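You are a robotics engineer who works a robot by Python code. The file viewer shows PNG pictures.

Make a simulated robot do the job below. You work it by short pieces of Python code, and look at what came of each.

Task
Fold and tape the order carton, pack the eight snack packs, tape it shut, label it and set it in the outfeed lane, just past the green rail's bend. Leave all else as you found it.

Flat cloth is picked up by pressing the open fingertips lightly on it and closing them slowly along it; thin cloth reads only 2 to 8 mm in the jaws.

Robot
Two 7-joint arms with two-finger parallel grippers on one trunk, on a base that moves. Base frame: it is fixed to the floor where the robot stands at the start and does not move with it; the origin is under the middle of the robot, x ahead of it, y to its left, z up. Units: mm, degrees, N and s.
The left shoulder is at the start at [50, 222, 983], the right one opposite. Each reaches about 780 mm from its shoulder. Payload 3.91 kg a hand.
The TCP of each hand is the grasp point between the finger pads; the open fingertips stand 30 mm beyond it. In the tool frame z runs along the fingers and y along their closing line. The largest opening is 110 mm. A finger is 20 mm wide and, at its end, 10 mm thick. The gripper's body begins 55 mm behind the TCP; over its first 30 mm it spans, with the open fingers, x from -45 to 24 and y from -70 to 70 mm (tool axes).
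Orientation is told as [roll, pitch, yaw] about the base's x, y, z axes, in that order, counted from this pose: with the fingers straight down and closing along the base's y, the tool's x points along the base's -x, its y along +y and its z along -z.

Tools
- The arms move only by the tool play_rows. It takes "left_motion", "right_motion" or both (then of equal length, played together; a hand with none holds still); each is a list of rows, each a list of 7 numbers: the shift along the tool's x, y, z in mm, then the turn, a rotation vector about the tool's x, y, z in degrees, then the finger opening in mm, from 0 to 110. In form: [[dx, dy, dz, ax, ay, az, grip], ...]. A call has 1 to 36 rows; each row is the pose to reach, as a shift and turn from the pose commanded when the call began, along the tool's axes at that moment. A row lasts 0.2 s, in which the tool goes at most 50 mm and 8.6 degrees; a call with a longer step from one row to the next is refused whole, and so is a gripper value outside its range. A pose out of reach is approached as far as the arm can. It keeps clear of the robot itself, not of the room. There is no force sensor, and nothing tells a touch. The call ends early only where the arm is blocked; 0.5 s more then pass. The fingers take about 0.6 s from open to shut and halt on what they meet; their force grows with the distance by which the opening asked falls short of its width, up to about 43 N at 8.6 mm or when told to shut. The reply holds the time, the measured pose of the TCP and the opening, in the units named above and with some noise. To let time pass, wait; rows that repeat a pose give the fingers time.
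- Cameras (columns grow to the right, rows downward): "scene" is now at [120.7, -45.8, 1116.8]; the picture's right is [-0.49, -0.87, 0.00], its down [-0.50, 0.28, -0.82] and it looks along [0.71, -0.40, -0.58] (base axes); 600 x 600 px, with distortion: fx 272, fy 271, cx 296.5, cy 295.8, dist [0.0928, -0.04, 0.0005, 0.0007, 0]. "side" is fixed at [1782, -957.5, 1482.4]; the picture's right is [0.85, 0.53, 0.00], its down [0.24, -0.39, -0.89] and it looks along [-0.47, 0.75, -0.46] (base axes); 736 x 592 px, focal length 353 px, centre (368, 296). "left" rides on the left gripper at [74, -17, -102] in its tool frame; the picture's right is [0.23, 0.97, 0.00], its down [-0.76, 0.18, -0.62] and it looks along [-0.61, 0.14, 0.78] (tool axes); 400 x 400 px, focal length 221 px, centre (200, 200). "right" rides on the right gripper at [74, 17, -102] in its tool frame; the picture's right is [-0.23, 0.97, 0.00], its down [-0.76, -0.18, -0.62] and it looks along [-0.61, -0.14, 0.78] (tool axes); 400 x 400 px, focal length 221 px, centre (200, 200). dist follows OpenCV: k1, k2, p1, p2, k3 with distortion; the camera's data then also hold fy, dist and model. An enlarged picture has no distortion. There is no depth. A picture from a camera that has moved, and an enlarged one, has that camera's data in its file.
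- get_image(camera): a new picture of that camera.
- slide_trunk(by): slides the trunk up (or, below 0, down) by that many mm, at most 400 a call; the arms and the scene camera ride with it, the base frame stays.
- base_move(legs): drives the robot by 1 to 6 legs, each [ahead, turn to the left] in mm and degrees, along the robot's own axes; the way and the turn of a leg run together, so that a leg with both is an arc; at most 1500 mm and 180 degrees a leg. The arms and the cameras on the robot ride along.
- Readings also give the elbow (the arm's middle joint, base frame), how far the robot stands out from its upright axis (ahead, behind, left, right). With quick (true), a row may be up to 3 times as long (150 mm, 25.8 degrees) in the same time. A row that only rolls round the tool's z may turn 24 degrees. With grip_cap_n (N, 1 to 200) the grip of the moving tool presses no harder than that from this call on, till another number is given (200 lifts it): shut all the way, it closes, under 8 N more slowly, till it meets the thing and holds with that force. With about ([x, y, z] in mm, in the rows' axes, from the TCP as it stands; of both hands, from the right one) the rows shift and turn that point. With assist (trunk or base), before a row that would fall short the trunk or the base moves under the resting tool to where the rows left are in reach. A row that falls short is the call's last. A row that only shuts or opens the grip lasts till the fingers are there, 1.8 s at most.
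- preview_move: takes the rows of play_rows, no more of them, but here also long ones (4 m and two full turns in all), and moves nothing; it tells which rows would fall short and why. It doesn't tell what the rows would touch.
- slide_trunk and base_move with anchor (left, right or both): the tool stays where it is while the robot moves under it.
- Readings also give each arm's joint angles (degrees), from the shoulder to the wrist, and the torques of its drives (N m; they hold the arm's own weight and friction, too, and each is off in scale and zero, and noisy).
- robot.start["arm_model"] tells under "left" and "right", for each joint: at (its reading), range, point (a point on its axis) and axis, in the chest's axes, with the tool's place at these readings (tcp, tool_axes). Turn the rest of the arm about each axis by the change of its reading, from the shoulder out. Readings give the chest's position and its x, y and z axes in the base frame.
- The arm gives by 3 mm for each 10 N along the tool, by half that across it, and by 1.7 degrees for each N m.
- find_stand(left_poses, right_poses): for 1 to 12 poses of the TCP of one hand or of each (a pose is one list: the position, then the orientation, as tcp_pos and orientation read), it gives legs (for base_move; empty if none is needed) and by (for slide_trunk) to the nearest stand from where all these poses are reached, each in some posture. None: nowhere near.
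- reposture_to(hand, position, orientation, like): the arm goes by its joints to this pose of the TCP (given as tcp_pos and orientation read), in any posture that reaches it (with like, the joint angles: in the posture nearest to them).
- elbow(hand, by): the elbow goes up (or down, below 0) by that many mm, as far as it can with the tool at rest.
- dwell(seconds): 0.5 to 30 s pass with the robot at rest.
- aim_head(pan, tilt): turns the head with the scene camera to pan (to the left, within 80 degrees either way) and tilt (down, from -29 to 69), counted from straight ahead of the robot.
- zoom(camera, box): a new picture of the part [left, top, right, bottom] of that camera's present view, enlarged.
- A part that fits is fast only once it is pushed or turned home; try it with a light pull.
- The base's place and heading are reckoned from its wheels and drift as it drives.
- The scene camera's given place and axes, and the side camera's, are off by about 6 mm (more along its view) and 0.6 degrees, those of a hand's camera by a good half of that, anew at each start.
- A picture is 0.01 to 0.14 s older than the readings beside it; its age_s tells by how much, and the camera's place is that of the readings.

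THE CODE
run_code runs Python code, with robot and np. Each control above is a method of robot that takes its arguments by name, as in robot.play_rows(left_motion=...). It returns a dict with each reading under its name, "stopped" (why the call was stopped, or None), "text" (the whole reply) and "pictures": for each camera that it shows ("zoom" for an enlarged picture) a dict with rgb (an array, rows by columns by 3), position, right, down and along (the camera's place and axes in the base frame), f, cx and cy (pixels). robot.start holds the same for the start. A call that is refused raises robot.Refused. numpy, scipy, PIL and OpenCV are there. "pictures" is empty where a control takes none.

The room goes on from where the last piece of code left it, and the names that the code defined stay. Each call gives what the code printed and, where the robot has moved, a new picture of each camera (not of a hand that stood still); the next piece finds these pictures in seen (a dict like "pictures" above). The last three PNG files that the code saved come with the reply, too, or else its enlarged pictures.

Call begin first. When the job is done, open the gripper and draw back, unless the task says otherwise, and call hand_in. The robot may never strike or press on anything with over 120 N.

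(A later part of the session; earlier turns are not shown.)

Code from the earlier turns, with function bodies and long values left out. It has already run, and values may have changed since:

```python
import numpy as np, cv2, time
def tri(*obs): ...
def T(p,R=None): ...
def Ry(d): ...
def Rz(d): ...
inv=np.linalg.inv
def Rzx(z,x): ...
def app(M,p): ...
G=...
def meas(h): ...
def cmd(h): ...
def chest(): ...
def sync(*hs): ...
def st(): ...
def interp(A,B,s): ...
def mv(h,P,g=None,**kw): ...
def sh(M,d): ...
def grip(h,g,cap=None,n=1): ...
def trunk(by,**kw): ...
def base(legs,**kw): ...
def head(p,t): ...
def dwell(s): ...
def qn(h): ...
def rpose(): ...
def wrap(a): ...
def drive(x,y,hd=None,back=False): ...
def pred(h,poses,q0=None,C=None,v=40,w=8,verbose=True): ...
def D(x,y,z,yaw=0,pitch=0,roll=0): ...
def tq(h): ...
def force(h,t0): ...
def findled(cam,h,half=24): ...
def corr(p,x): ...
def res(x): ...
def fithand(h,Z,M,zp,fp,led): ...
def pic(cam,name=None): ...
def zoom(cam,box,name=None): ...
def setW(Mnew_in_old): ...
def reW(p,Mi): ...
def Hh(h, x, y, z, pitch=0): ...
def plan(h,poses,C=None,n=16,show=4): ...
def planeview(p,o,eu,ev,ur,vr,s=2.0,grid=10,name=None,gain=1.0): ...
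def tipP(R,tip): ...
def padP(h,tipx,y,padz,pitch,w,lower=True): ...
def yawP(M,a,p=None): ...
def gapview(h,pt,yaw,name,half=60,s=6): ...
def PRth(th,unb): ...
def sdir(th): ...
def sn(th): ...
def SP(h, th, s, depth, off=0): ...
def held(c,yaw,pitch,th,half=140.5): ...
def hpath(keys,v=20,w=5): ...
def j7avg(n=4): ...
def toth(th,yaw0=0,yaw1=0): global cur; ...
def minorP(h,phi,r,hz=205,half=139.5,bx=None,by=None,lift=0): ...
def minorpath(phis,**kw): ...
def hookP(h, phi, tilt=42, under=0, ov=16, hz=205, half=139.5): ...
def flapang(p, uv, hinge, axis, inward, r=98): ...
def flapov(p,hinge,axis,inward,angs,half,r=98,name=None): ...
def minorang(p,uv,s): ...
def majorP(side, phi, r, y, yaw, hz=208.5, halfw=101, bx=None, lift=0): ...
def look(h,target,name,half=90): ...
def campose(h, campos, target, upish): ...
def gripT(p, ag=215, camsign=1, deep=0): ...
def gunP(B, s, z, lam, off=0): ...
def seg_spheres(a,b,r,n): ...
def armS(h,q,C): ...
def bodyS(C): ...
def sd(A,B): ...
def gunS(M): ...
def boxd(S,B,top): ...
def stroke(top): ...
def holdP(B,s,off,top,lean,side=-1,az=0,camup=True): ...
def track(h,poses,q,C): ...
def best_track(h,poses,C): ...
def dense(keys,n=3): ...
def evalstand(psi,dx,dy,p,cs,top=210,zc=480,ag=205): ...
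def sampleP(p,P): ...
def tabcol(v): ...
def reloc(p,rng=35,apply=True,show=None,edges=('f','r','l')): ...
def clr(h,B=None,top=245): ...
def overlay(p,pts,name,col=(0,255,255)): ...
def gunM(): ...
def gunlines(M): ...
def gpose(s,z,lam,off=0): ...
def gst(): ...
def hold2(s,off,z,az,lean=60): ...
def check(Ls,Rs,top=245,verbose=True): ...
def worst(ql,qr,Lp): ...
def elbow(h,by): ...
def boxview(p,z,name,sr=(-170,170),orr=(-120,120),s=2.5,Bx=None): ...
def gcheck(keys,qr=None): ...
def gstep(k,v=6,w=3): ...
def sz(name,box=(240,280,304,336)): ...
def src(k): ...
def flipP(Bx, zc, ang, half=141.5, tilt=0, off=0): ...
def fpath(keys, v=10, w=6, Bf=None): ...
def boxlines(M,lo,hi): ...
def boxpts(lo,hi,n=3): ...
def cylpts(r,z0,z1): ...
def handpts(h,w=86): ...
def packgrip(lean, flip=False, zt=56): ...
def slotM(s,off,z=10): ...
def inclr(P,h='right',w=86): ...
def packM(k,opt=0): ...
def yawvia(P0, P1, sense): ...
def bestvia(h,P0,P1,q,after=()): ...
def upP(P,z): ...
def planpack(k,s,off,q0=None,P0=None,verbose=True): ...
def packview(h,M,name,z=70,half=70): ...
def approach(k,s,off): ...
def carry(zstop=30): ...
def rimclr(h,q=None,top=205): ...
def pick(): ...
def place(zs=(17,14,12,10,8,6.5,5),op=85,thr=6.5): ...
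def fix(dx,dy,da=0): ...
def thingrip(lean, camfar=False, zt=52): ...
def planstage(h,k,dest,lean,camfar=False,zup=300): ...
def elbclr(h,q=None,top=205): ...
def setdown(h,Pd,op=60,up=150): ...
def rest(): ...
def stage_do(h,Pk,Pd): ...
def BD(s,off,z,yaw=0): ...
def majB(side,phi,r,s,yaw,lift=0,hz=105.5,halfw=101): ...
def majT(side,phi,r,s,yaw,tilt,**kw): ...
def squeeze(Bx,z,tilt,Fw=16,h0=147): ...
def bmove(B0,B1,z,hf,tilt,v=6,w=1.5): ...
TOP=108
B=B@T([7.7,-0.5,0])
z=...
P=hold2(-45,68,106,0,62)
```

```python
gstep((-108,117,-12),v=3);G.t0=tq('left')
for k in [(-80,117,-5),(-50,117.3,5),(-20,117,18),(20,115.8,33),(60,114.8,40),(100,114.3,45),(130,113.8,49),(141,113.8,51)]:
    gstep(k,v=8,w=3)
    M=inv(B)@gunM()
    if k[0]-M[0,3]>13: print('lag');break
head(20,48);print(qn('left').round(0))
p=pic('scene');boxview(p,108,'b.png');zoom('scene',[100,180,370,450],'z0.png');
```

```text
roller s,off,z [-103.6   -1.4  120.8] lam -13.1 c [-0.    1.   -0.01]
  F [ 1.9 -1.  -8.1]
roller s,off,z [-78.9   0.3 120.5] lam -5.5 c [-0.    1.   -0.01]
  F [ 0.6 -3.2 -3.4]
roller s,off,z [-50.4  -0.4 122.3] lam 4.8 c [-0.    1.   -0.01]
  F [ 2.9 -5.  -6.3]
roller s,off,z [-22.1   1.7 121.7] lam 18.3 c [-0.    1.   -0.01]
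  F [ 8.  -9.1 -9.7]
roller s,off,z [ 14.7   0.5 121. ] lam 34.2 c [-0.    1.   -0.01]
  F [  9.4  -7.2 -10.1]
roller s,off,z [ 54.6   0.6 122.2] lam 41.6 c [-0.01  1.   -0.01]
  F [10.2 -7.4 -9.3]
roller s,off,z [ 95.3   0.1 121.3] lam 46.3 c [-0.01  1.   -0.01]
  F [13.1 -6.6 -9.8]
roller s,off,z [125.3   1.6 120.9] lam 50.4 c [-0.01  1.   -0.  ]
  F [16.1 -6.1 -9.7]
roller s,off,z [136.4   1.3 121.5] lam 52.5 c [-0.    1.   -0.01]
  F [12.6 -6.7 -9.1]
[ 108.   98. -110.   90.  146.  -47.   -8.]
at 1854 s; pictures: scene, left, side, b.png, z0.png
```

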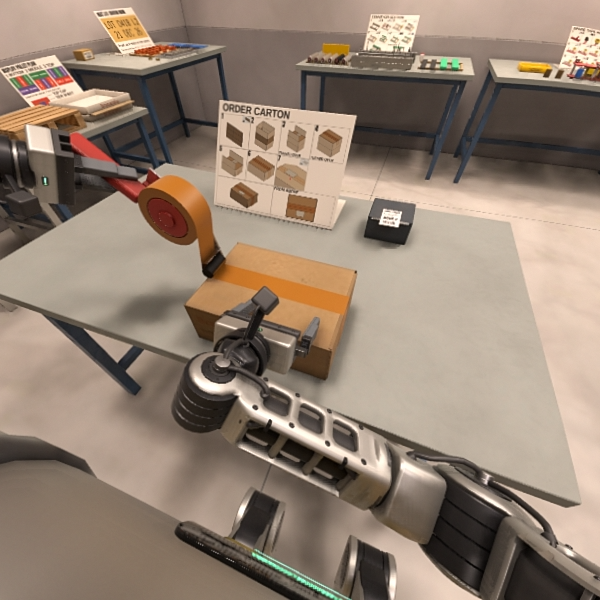

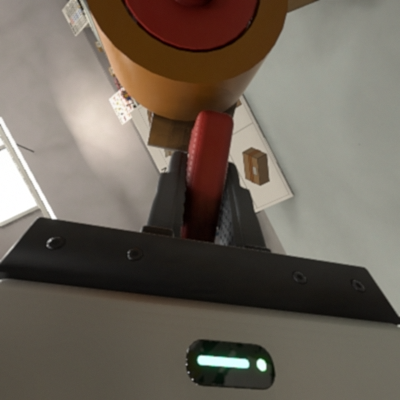

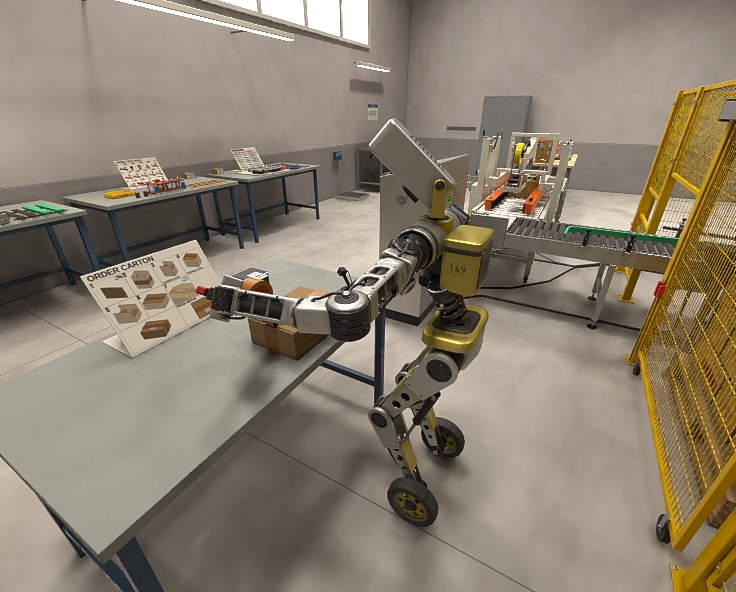

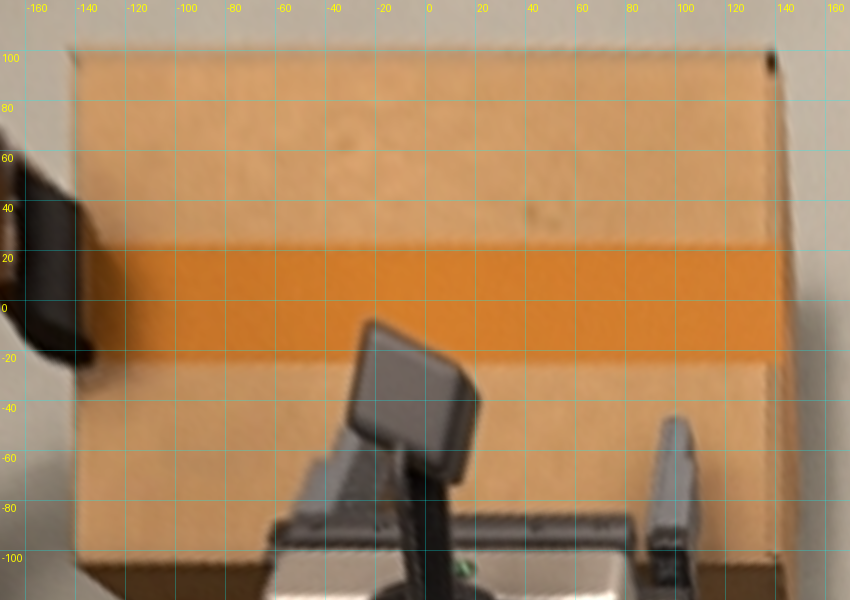

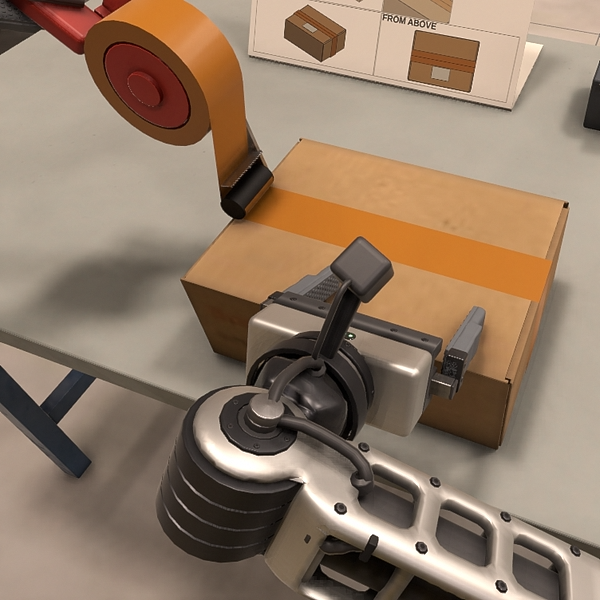

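```python
for k in [(146,115,52),(152,117,53),(158,115,54),(161,107,54),(160,100,54)]: gstep(k,v=4)
G.t0=tq('left')
for s_ in (157,154.5,152.5,151,149.5,148):
    gstep((s_,100,54.5),v=3)
    M=inv(B)@gunM()
    if M[0,3]-s_>4.5: break
G.sw=s_
sz('z1.png',(232,285,312,355));
```

```text
roller s,off,z [148.1   2.3 113.8] lam 51.5 c [-0.01  1.   -0.  ]
  F [12.  -8.7 -6. ]
roller s,off,z [153.5   2.6 116.5] lam 52.7 c [-0.  1. -0.]
  F [13.  -5.5 -1.9]
roller s,off,z [157.9   1.6 113.7] lam 53.8 c [-0.    1.   -0.01]
  F [11.8 -6.5 -0.6]
roller s,off,z [162.8   0.4 106.7] lam 53.7 c [-0.  1. -0.]
  F [14.3 -6.3 -2. ]
roller s,off,z [160.4   2.2 100.8] lam 53.7 c [-0.  1. -0.]
  F [11.2 -7.2 -1.6]
roller s,off,z [157.8   1.2 100.8] lam 54.3 c [-0.  1.  0.]
  F [0.7 1.5 0.2]
roller s,off,z [155.5   0.4  99.5] lam 54.1 c [-0.  1.  0.]
  F [-2.6  1.5  1.1]
roller s,off,z [155.5   1.7  98.4] lam 54.0 c [-0.  1.  0.]
  F [0.1 0.  0.5]
roller s,off,z [155.6   0.6  97.8] lam 53.8 c [-0.  1. -0.]
  F [ 1.3 -1.2 -0.5]
at 1860 s; pictures: scene, left, side, z1.png
```

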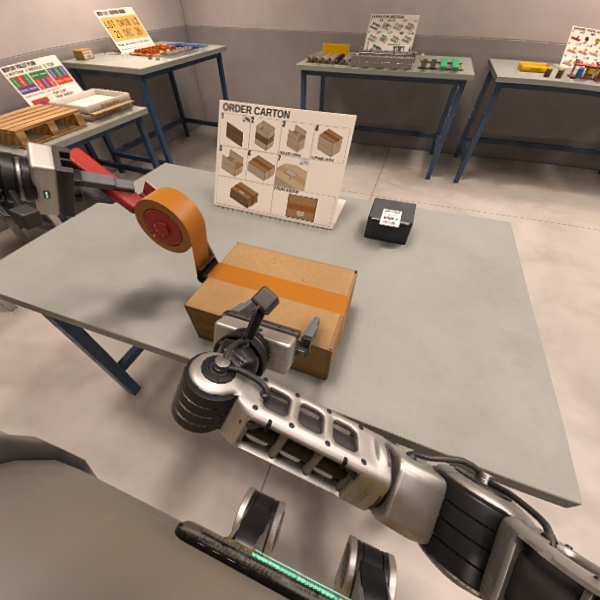

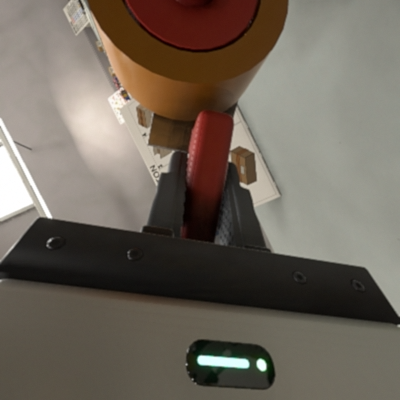

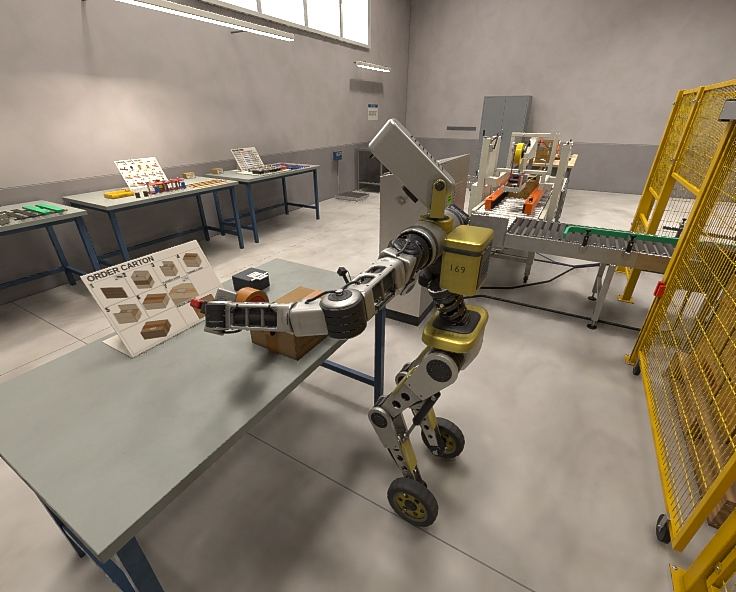

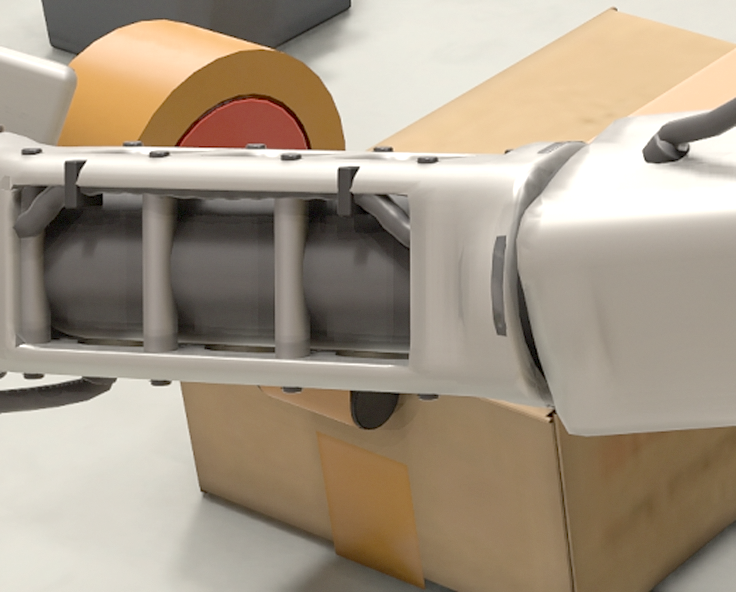

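```python
for k in [(149,100,55),(149,85,55),(149,70,55),(149,60,55),(149,54,54)]:
    gstep(k,v=4)
    if (inv(B)@gunM())[0,3]<152.5: print('slid');break
print(qn('left').round(0))
for k in [(149.5,54,49),(150,54,44),(151,54,41),(152,54,38.5)]:
    gstep(k,v=3,w=1.5)
sz('z0.png',(240,295,304,351))
gstep((161,53,40),v=3,w=1.5);gstep((170,54,43),v=3,w=1.5);sz('z1.png',(240,295,304,351));
```

```text
roller s,off,z [153.8   0.8  95.6] lam 53.7 c [-0.  1. -0.]
  F [ 2.3 -3.  -0.4]
roller s,off,z [155.1   0.5  82.5] lam 53.9 c [-0.01  1.   -0.  ]
  F [-4.3 -2.8  0.5]
roller s,off,z [154.8   1.4  69. ] lam 53.9 c [-0.  1. -0.]
  F [ 0.6 -2.2 -0.4]
roller s,off,z [155.    0.3  57.1] lam 53.9 c [-0.01  1.   -0.  ]
  F [ 3.3 -5.  -0.9]
roller s,off,z [154.1  -1.3  50.8] lam 52.7 c [-0.01  1.   -0.  ]
  F [ 3.9 -3.9 -1. ]
[ 114.   95. -130.   83.  162.  -44.  -28.]
roller s,off,z [153.2   0.8  52.6] lam 48.1 c [-0.01  1.   -0.  ]
  F [ 2.5 -2.9 -0.6]
roller s,off,z [154.3  -0.3  52.3] lam 43.0 c [-0.01  1.   -0.  ]
  F [ 0.8 -2.8 -0.9]
roller s,off,z [155.6   0.4  52.6] lam 40.4 c [-0.01  1.   -0.  ]
  F [-0.1 -1.2 -0.5]
roller s,off,z [156.1   0.1  53.4] lam 37.7 c [-0.    1.   -0.01]
  F [ 0.8 -2.3 -1.5]
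roller s,off,z [162.2   1.3  53.1] lam 39.5 c [-0.01  1.   -0.  ]
  F [ 3.4  0.4 -0.7]
roller s,off,z [170.5   1.4  54.3] lam 42.6 c [-0.  1. -0.]
  F [2.3 0.8 0.3]
at 1874 s; pictures: scene, left, side, z0.png, z1.png
```

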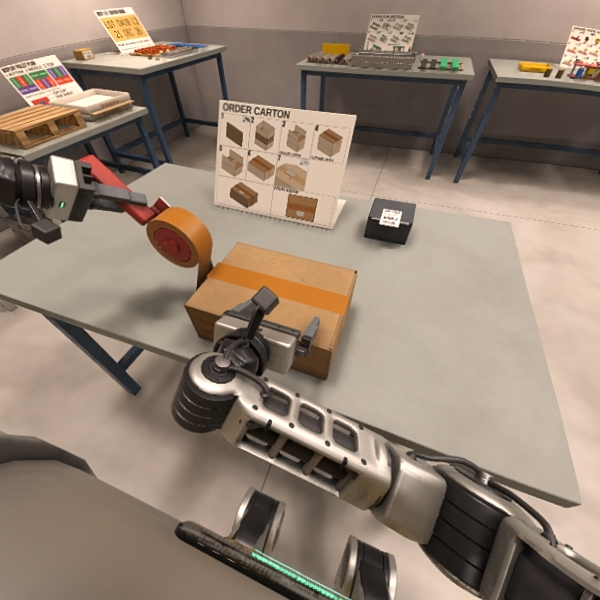

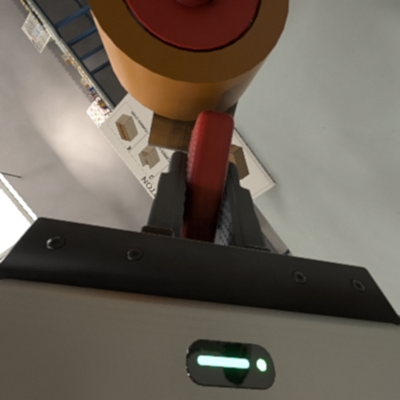

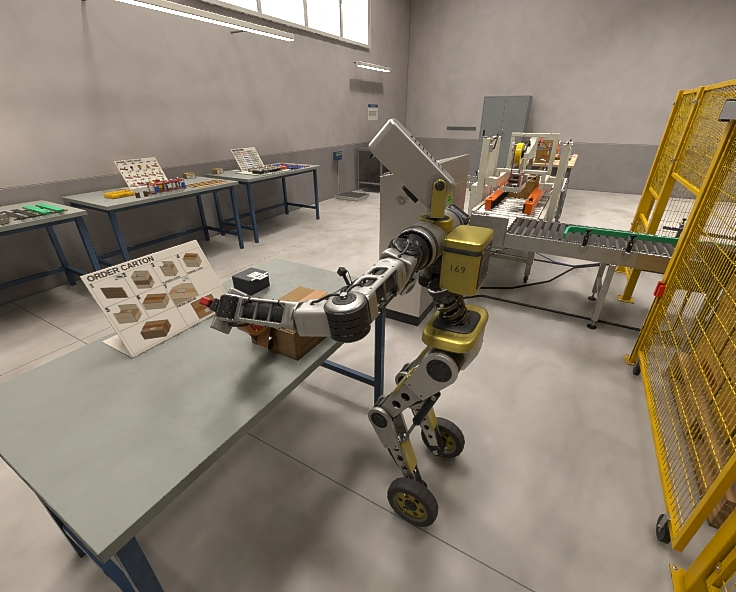

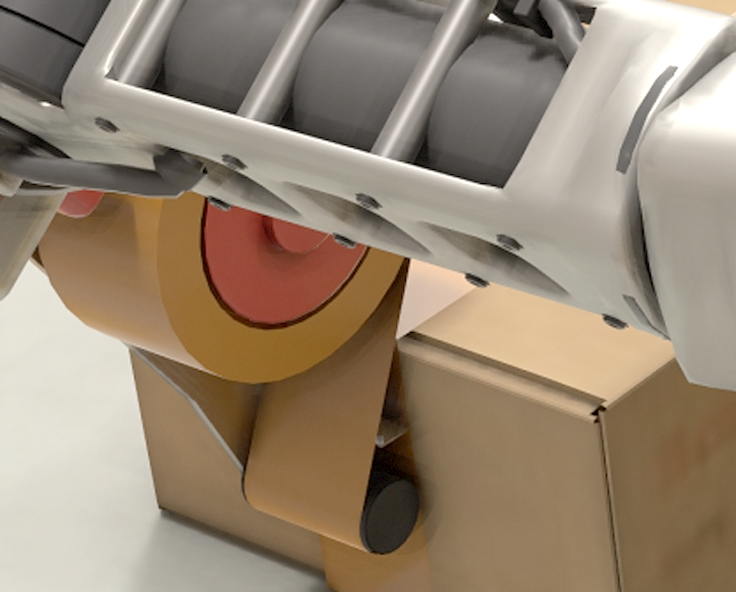

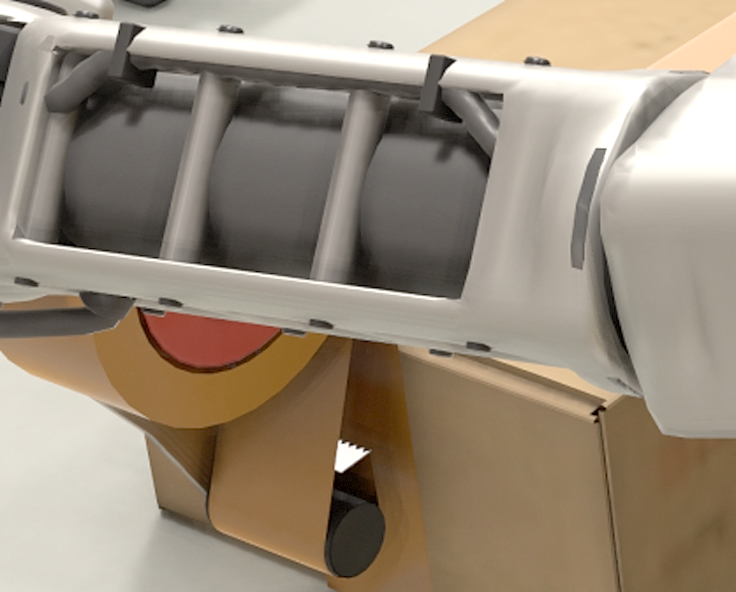

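```python
gstep((195,70,44),v=8,w=2);gstep((215,230,33),v=15,w=3)
mv('right',sh(cmd('right'),[0,0,30]),v=8);sync()
P1=hold2(-110,20,200,22);P2=hold2(-290,-20,230,25)
q,w,m=pred('right',[sh(cmd('right'),[0,0,50]),P1,P2]);assert w<1.5
mv('right',[sh(cmd('right'),[0,0,50]),P1,P2],v=25);dwell(3)
sz('z1.png',(235,280,355,375));head(0,48);Z=look('scene',app(B,[0,0,80]),'a.png',110);boxview(Z,108,'b.png');st()
```

```text
roller s,off,z [195.2   0.8  71.7] lam 44.0 c [-0.  1. -0.]
  F [ 3.6 -0.1 -1.2]
roller s,off,z [216.2   2.7 230.9] lam 32.9 c [-0.  1.  0.]
  F [10.4  1.5  1.3]
right [  32.  -21.  -75.   99.  -36. -107. -119.] err 0.0 minmargin 2 elb [ -104. -1066.   151.]
right [  30.   -2.  -56.  120.  -12.  -91. -144.] err 0.0 minmargin 2 elb [  -94. -1161.   128.]
right [  34.   35.  -34.  134.   26.  -79. -147.] err 0.0 minmargin 2 elb [ -101. -1348.   179.]
left pos [ 149.7 -469.3  424.9] z [ 0.74 -0.36 -0.56] y [-0.    0.84 -0.54] w 21.7 err [ 0.   0.  -0.2] aerr [0. 0. 0.] q [118.  90. -88.  85. 114. -71.  13.]
right pos [  154.2 -1072.9   253.4] z [ 0.79  0.36 -0.5 ] y [ 0.42 -0.91 -0.  ] w 110.0 err [-0.  -1.2 -0.3] aerr [ 0.2 -0.  -0.2] q [  34.   35.  -35.  134.   26.  -78. -146.]
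chest [-303.1 -965.5  378.7] hd -0.1 t 1887.1
at 1887 s; pictures: scene, right, left, side, z1.png, a.png, b.png
```

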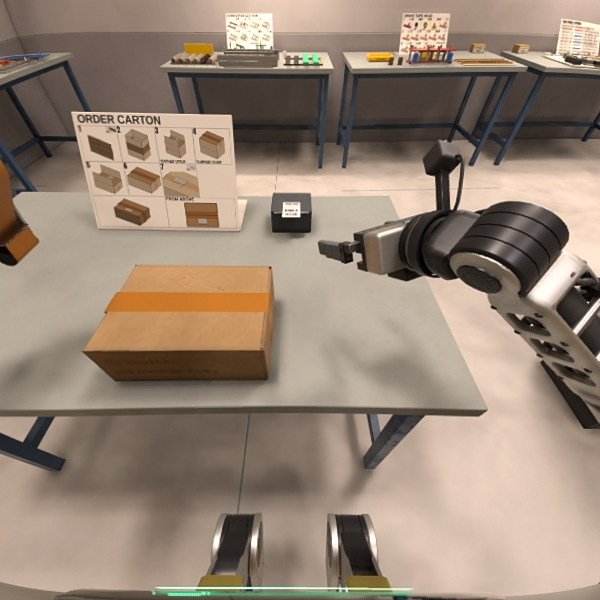

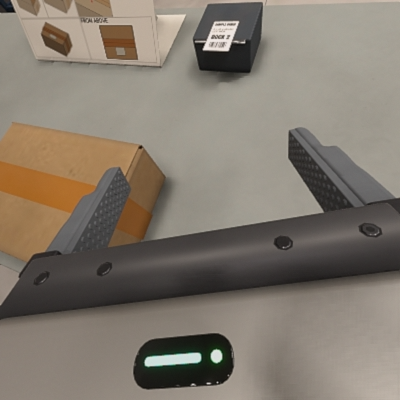

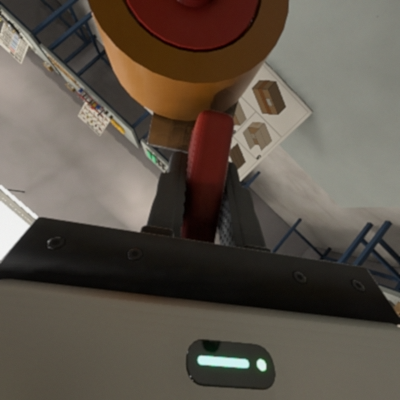

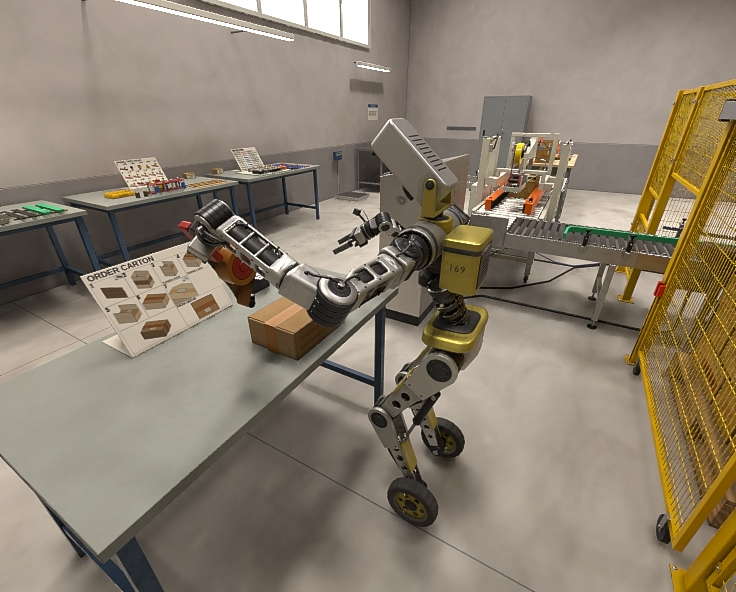

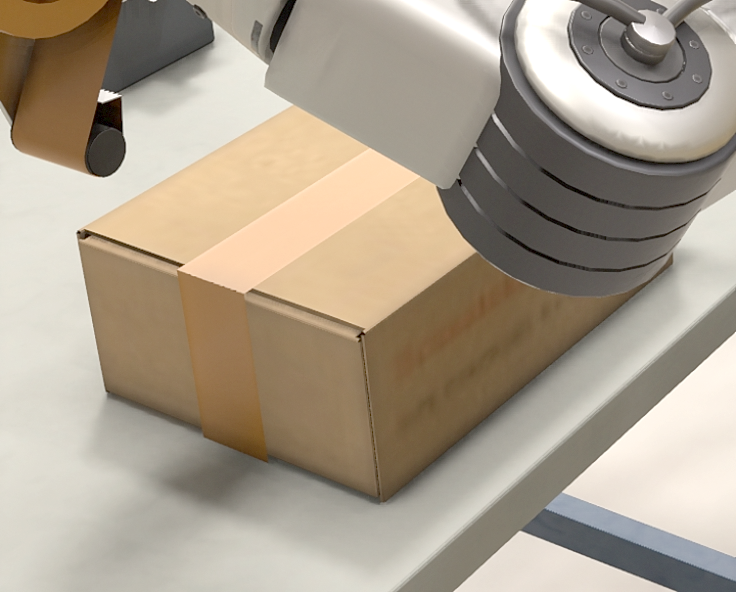

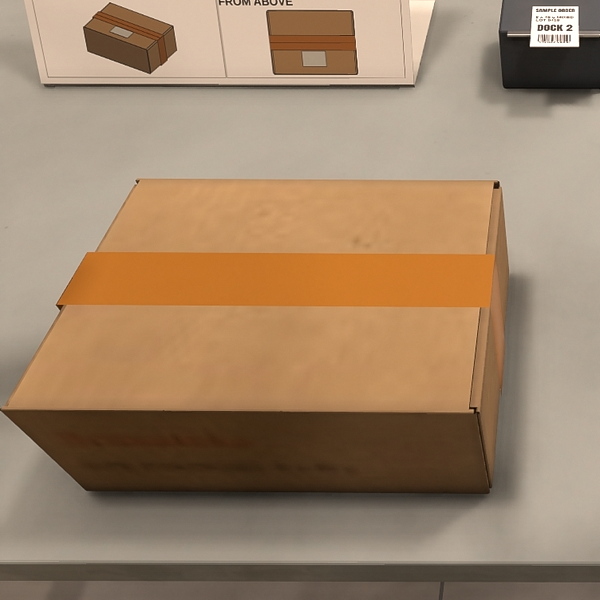

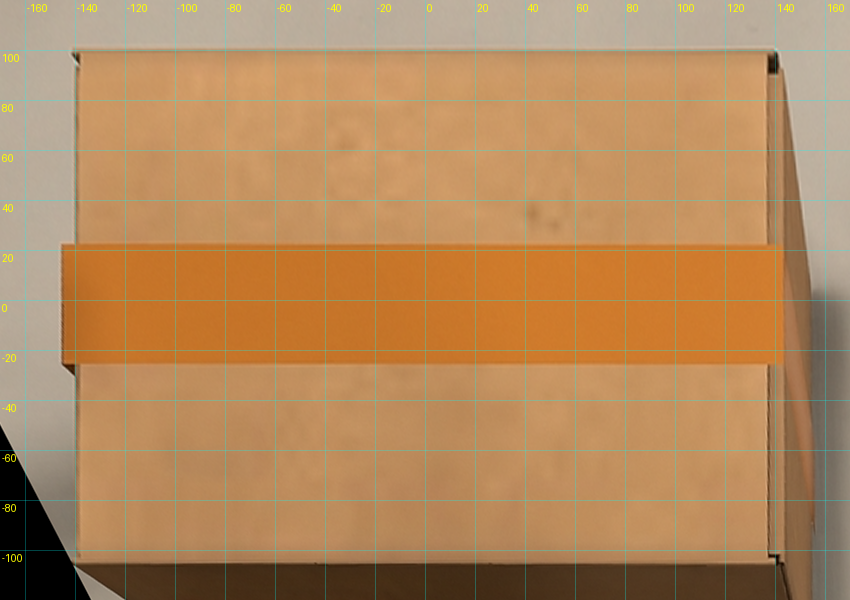

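```python
zoom('scene',[155,155,245,235],'a.png');zoom('scene',[262,183,322,243],'b.png');zoom('right',[180,0,280,90],'c.png');
```

```text
at 1887 s; pictures: a.png, b.png, c.png
```

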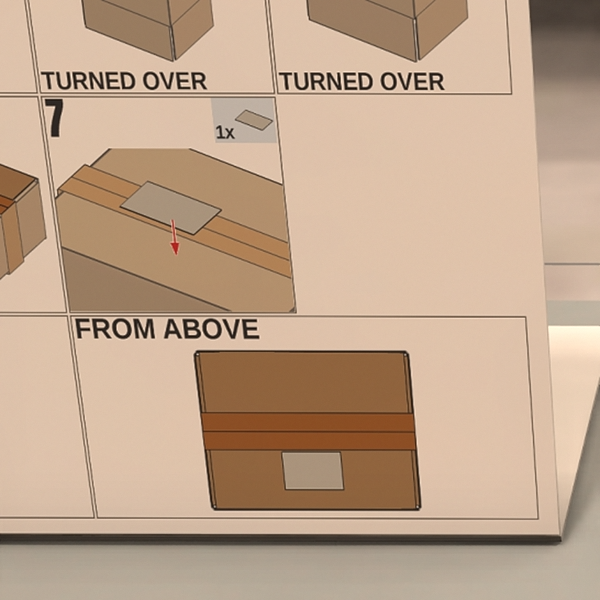

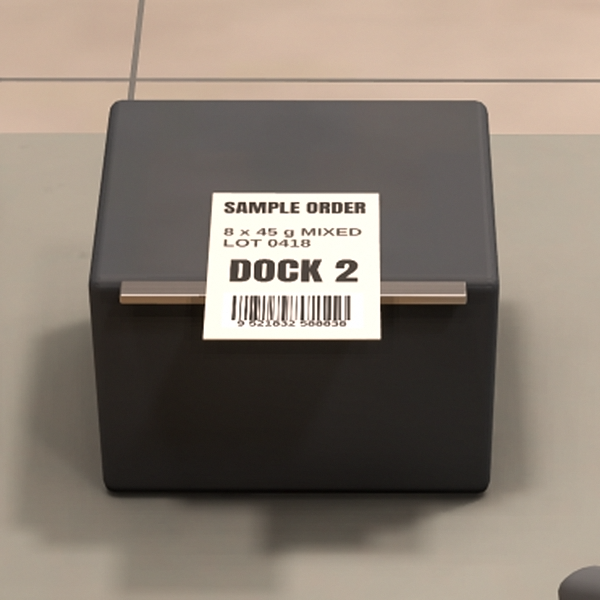

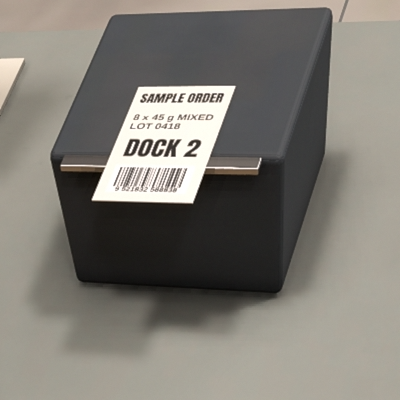

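```python
Zs=zoom('scene',[262,183,322,243]);Zr=zoom('right',[180,0,280,90])
for nm,a,b in(('farL',(211,193),(137,86)),('farR',(379,193),(236,85)),('nearR',(381,339),(193,204)),('nearL',(203,339),(91,201)),('barL',(120,292),(61,165)),('barR',(467,292),(259,168)),('prFL',(108,489),(77,280)),('prFR',(486,490),(277,291)),('prTFR',(488,103),(331,9))):
    X,e=tri((Zs,a),(Zr,b));print(nm,X.round(1),np.round(e,1))
```

```text
farL [ 573.8 -927.4   76.6] [0.5 0.5]
farR [ 575.  -977.8   75.9] [0.4 0.4]
nearR [ 495.  -977.9   75.7] [0.2 0.2]
nearL [ 493.9 -928.    76.6] [0.3 0.3]
barL [ 520.6 -903.2   74.9] [0. 0.]
barR [  519.3 -1002.8    75.7] [0. 0.]
prFL [ 526.8 -894.5    4.1] [0.5 0.5]
prFR [  524.2 -1010.6     5.9] [0.9 0.9]
prTFR [  626.7 -1012.2    77.5] [0.3 0.3]
at 1887 s; pictures: 1750_zoom.png, 1751_zoom.png
```

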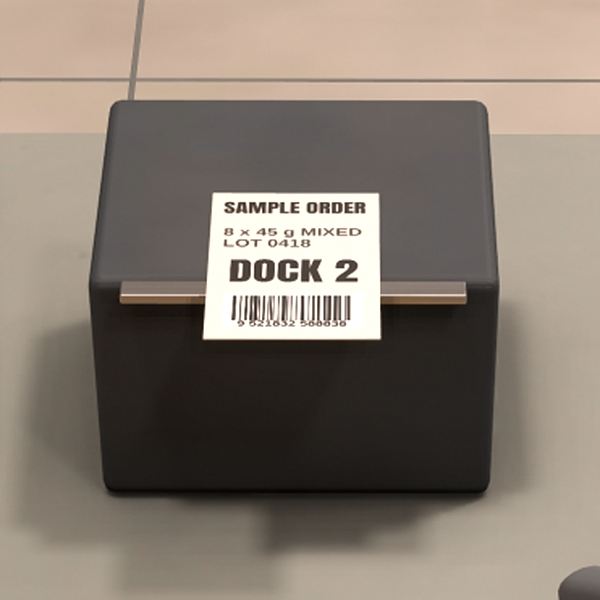

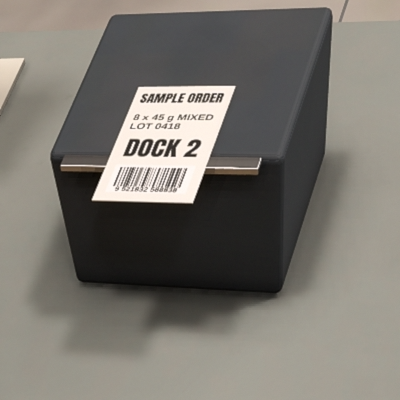

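```python
G.LAB=T([534.5,-952.8,76.1],Rz(0.4))
trunk(95);sync();Cn=chest()
Bq=T([Cn[0,3]+450,Cn[1,3]+190,0],Rz(90));Pm=gunP(Bq,-20,335,10)@G.TG
seq=[gunP(Bq,120,335,28)@G.TG,Pm]
q,w,m=pred('left',seq);assert w<1.5;print(worst(q,qn('right'),Pm)[:3])
P1=sh(cmd('right'),[50,-130,20]);q,w,m=pred('right',[P1]);assert w<1.5;mv('right',P1)
mv('left',seq,v=25,w=5)
base([[-140,0]]);drive(-440,-1262,0)
x,y,hd=rpose();base([[-246-x,0]]);head(10,52)
reloc(pic('scene'));reloc(pic('scene'));print(rpose());sync()
Pg2=G.GUN0@T([0,0,2.5])@G.TG;lift=sh(Pg2,[0,0,350]);Pm=cmd('left')
mid=interp(T(lift[:3,3],lift[:3,:3]@Rz(-90)),T(Pm[:3,3],Pm[:3,:3]@Rz(90)),0.5)
qr=qn('right');ql=qn('left');ok=True
for P_ in [interp(Pm,mid,.5),mid,interp(mid,lift,.5),lift,sh(Pg2,[0,0,150]),Pg2]:
    ql,w,m=pred('left',[P_],ql,verbose=False);c=worst(ql,qr,P_);print(round(w),c[:3],round(boxd(armS('left',ql,chest()),B,110)));ok&=(w<1.5 and c[0]>25)
st()
```

```text
left [117.  88. -82. 108. 102. -69.  37.] err 0.0 minmargin 36 elb [-226. -445.  490.]
left [123.  54. -84. 121.  82. -83.  74.] err 0.0 minmargin 23 elb [ -94. -513.  580.]
(160, 'gun', 'body-')
right [  46.   68.  -42.  122.   55.  -48. -151.] err 0.0 minmargin 11 elb [ -156. -1458.   400.]
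robot [ -432.9 -1262.7    -0.3] [565.0, 293.0, 512.0, 533.0]
reloc [-8.37  5.71  0.5 ] inl 57 / 57 y-edge 19 rms 0.52
reloc [-0.01  0.16 -0.01] inl 68 / 68 y-edge 24 rms 0.66
(np.float64(-251.35140017583763), np.float64(-1262.1848862758598), np.float64(0.36826442240962354))
0 (313, 'gun', 'body-') 386
0 (265, 'gun', 'body-') 386
0 (234, 'gun', 'body-') 369
0 (202, 'body+', 'body-') 353
0 (215, 'wrist', 'body-') 232
0 (281, 'wrist', 'body-') 181
left pos [  193.6 -1080.7   550.4] z [ 0.75 -0.1  -0.66] y [-0.01  0.99 -0.17] w 21.7 err [0. 0. 0.] aerr [0. 0. 0.] q [124.  54. -85. 120.  82. -83.  74.]
right pos [  258.2 -1491.5   367. ] z [ 0.78  0.37 -0.5 ] y [ 0.43 -0.9  -0.  ] w 110.0 err [0. 0. 0.] aerr [0. 0. 0.] q [  30.   54.  -18.  122.   54.  -62. -164.]
chest [ -250.3 -1259.2   473.5] hd 0.1 t 1907.6
at 1908 s; pictures: scene, right, left, side
```

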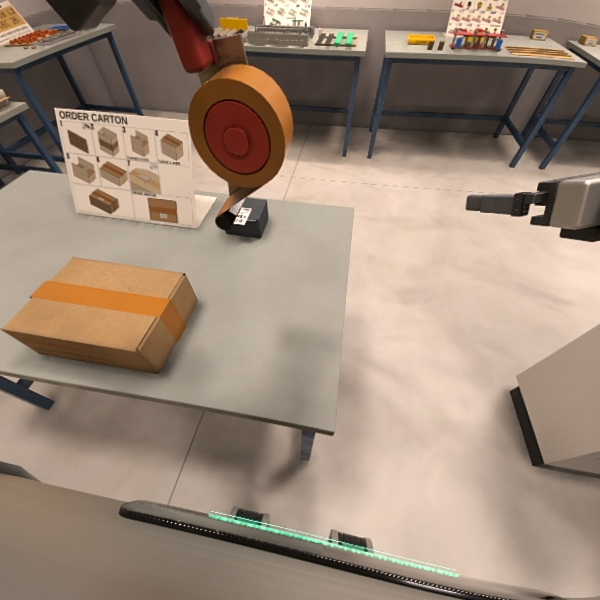

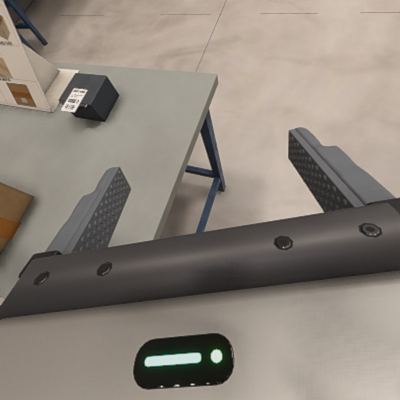

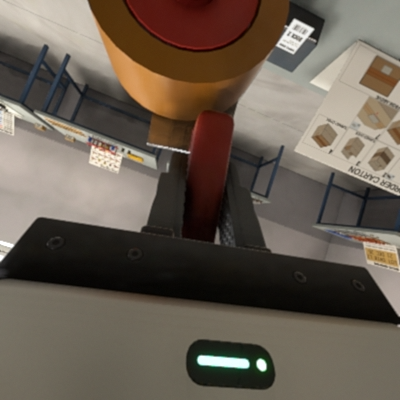

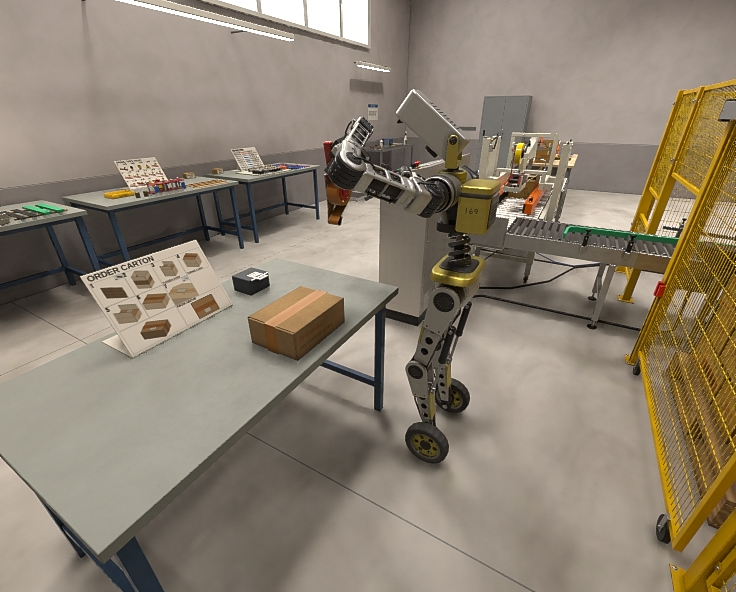

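```python
assert ok
mv('left',[mid,lift],v=25,w=5);mv('left',sh(Pg2,[0,0,60]),v=25);sync('left')
mv('left',sh(Pg2,[0,0,14]),v=8);sync('left');mv('left',sh(Pg2,[0,0,5]),v=5);t0=tq('left')
for dz in (3.5,2,0.5,-1,-2):
    mv('left',sh(Pg2,[0,0,dz]),v=3);F=force('left',t0);print(dz,meas('left')[:3,3].round(1),F.round(1))
    if F[2]<-3: break
grip('left',30);grip('left',56)
mv('left',sh(cmd('left'),-cmd('left')[:3,2]*70),v=12)
mv('left',sh(cmd('left'),[0,0,200]),v=30)
seq=[D(200,-1120,330,-100),D(130,-1000,340,0)];q,w,m=pred('left',seq);assert w<1.5;mv('left',seq,g=0)
Z=look('scene',[380,-1170,30],None,80);overlay(Z,gunlines(G.GUN0@T([0,0,2.5])),'a.png');st()
```

```text
3.5 [  259.8 -1175.     37.1] [-0.3  1.  -0. ]
2 [  259.4 -1175.3    35. ] [ 2.3 -0.5 -2.6]
0.5 [  258.7 -1176.4    34.6] [ 2.2 -1.2 -4.1]
left [101.  36. -95.  98.  99. -90. -38.] err 0.0 minmargin 25 elb [  47. -876.  515.]
left [ 108.   63. -100.  117.  100.  -92.   54.] err 0.0 minmargin 23 elb [ -56. -779.  516.]
left pos [  129.1 -1001.8   339.3] z [ 0.01  0.   -1.  ] y [-0.  1.  0.] w 0.0 err [-0.9 -1.8 -0.7] aerr [ 0.  -0.3  0.2] q [ 96.  63. -87. 118.  96. -96.  55.]
right pos [  257.8 -1491.6   367.2] z [ 0.78  0.37 -0.5 ] y [ 0.43 -0.9  -0.  ] w 110.0 err [-0.4 -0.1  0.2] aerr [0. 0. 0.] q [  30.   54.  -18.  122.   54.  -61. -164.]
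chest [ -250.8 -1258.7   476.6] hd 0.1 t 1935.5
at 1936 s; pictures: scene, left, side, a.png
```

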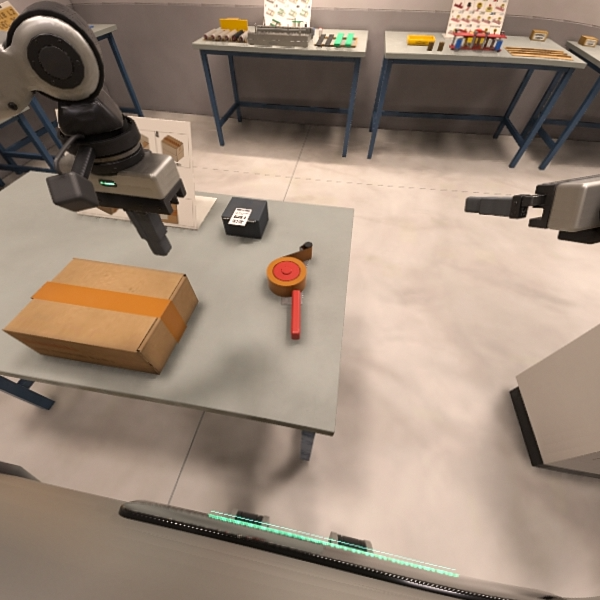

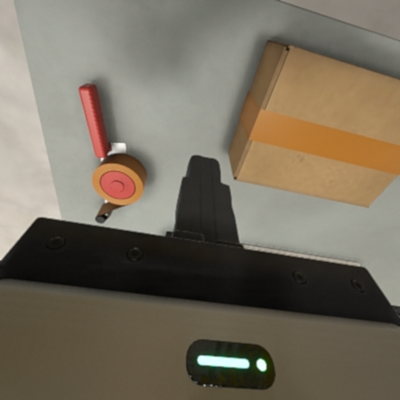

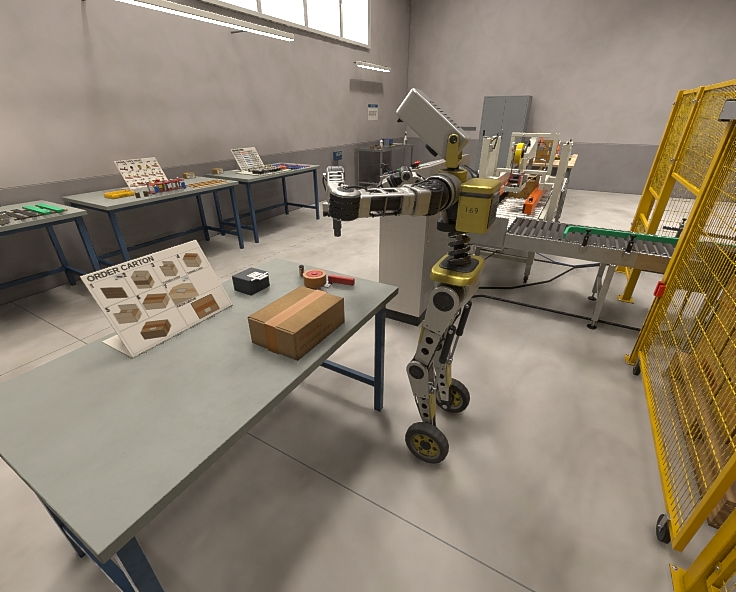

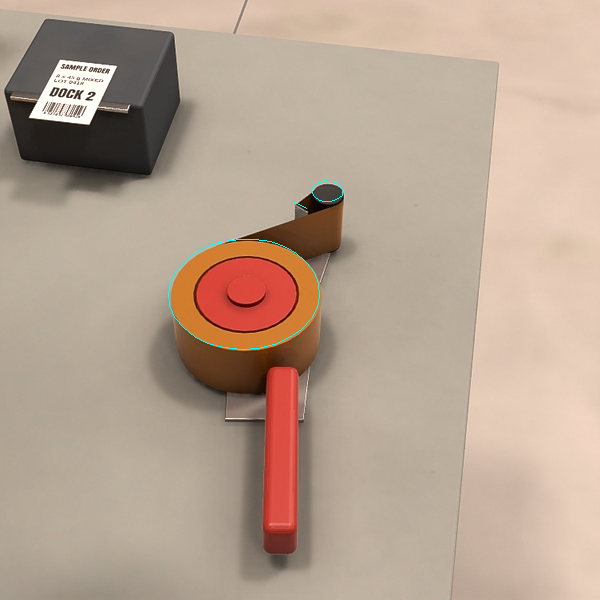

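```python
def labgrip(yaw=12,depth=14):
    z=Rz(yaw)@np.array([1.,0,0]);x=Rz(yaw)@np.array([0,1.,0]);return T(np.array([-40+depth,0,0])-30*z,Rzx(z,x))
def labplace(th,h=0,s=0,off=52): return B@T([s+40,off,TOP+h])@T([0,0,0],Ry(th))@T([-40,0,0])
TL=labgrip();Pk=G.LAB@TL;print(Pk[:3,3],(labplace(25)@TL)[:3,3],(labplace(25)@TL)[:3,2])
seq=[sh(Pk,-Pk[:3,2]*45+[0,0,150]),sh(Pk,-Pk[:3,2]*45),Pk,sh(Pk,[-60,0,10]),sh(Pk,[-70,0,130]),T([300,-900,250],Rz(45)@Ry(12))@TL,labplace(25,80)@TL,labplace(25)@TL]
for cx,cy,cz in[(-230,-860,380),(-230,-860,320)]:
    print(cx,cy,cz);plan('right',seq,T([cx,cy,cz]),n=14,show=4)
```

```text
[ 479.2  -959.42   76.1 ] [ 108.84 -818.97  148.29] [-0.2   0.89 -0.41]
-230 -860 380
right start [  86.   29. -115.   84.  -26.  -49. -144.] elb [   88. -1211.   355.] end [  62.   38.  -87.  109.  -59.   35. -149.] err 0 margin 23
right start [ 29.  -5.  -8.  84.   8. -24.  82.] elb [  -19. -1052.   130.] end [ 19.  13. -30. 109.  80. -82.  41.] err 0 margin 14
right start [ 33.   8. -24.  84. -10. -24. 118.] elb [   -5. -1117.   141.] end [  99.   27. -132.  109.   25.   24.  144.] err 0 margin 12
right start [ 51.  28. -60.  84. 151.  34.  -7.] elb [   37. -1205.   217.] end [  83.   36. -112.  109.  155.  -24.    5.] err 0 margin 9
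-230 -860 320
right start [  98.   30. -119.   89.  -16.  -49. -146.] elb [   86. -1215.   346.] end [  80.   40.  -97.  114.  -46.   30. -149.] err 0 margin 23
right start [ 38.   9. -24.  89.  -4. -33. 115.] elb [   16. -1122.    99.] end [ 49.  35. -61. 114. 103. -53.  50.] err 0 margin 20
right start [ 34.  -2. -12.  89.   3. -33.  92.] elb [    4. -1069.    86.] end [ 29.  18. -35. 114.  87. -78.  52.] err 0 margin 19
right start [ 65.  33. -72.  89. 163.  40.  -5.] elb [   59. -1227.   216.] end [  95.   36. -115.  114.  164.  -23.    7.] err 0 margin 0
at 1936 s; pictures: none, as the robot has not moved
```

```python
base([[-185,0]]);drive(-440,-860,0)
x,y,hd=rpose();base([[-225-x,0]]);head(-10,48)
reloc(pic('scene'));reloc(pic('scene'));print(rpose());sync()
Z=look('scene',app(B,[0,0,80]),None,120);boxview(Z,108,'b.png')
Z=look('scene',G.LAB[:3,3],None,35);planeview(Z,G.LAB[:3,3],G.LAB[:3,0],G.LAB[:3,1],(-60,60),(-60,60),5,10,'a.png');st()
```

```text
robot [-428.9 -860.    -0.4] [565.0, 293.0, 542.0, 534.0]
reloc [-8.15 -3.24 -0.15] inl 61 / 63 y-edge 7 rms 0.35
reloc [-0.03  0.38  0.01] inl 67 / 70 y-edge 11 rms 0.36
(np.float64(-227.08929236576637), np.float64(-858.7145340715721), np.float64(-0.2792146211694569))
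left pos [ 153.3 -609.2  337.7] z [ 0.  0. -1.] y [0.01 1.   0.  ] w 0.0 err [0. 0. 0.] aerr [0. 0. 0.] q [ 96.  63. -87. 118.  96. -96.  55.]
right pos [  277.  -1099.9   368. ] z [ 0.79  0.36 -0.5 ] y [ 0.41 -0.91 -0.  ] w 110.0 err [0. 0. 0.] aerr [0. 0. 0.] q [  30.   54.  -18.  122.   54.  -61. -164.]
chest [-228.4 -861.1  475.7] hd -0.5 t 1950.9
at 1951 s; pictures: scene, right, left, side, b.png, a.png
```

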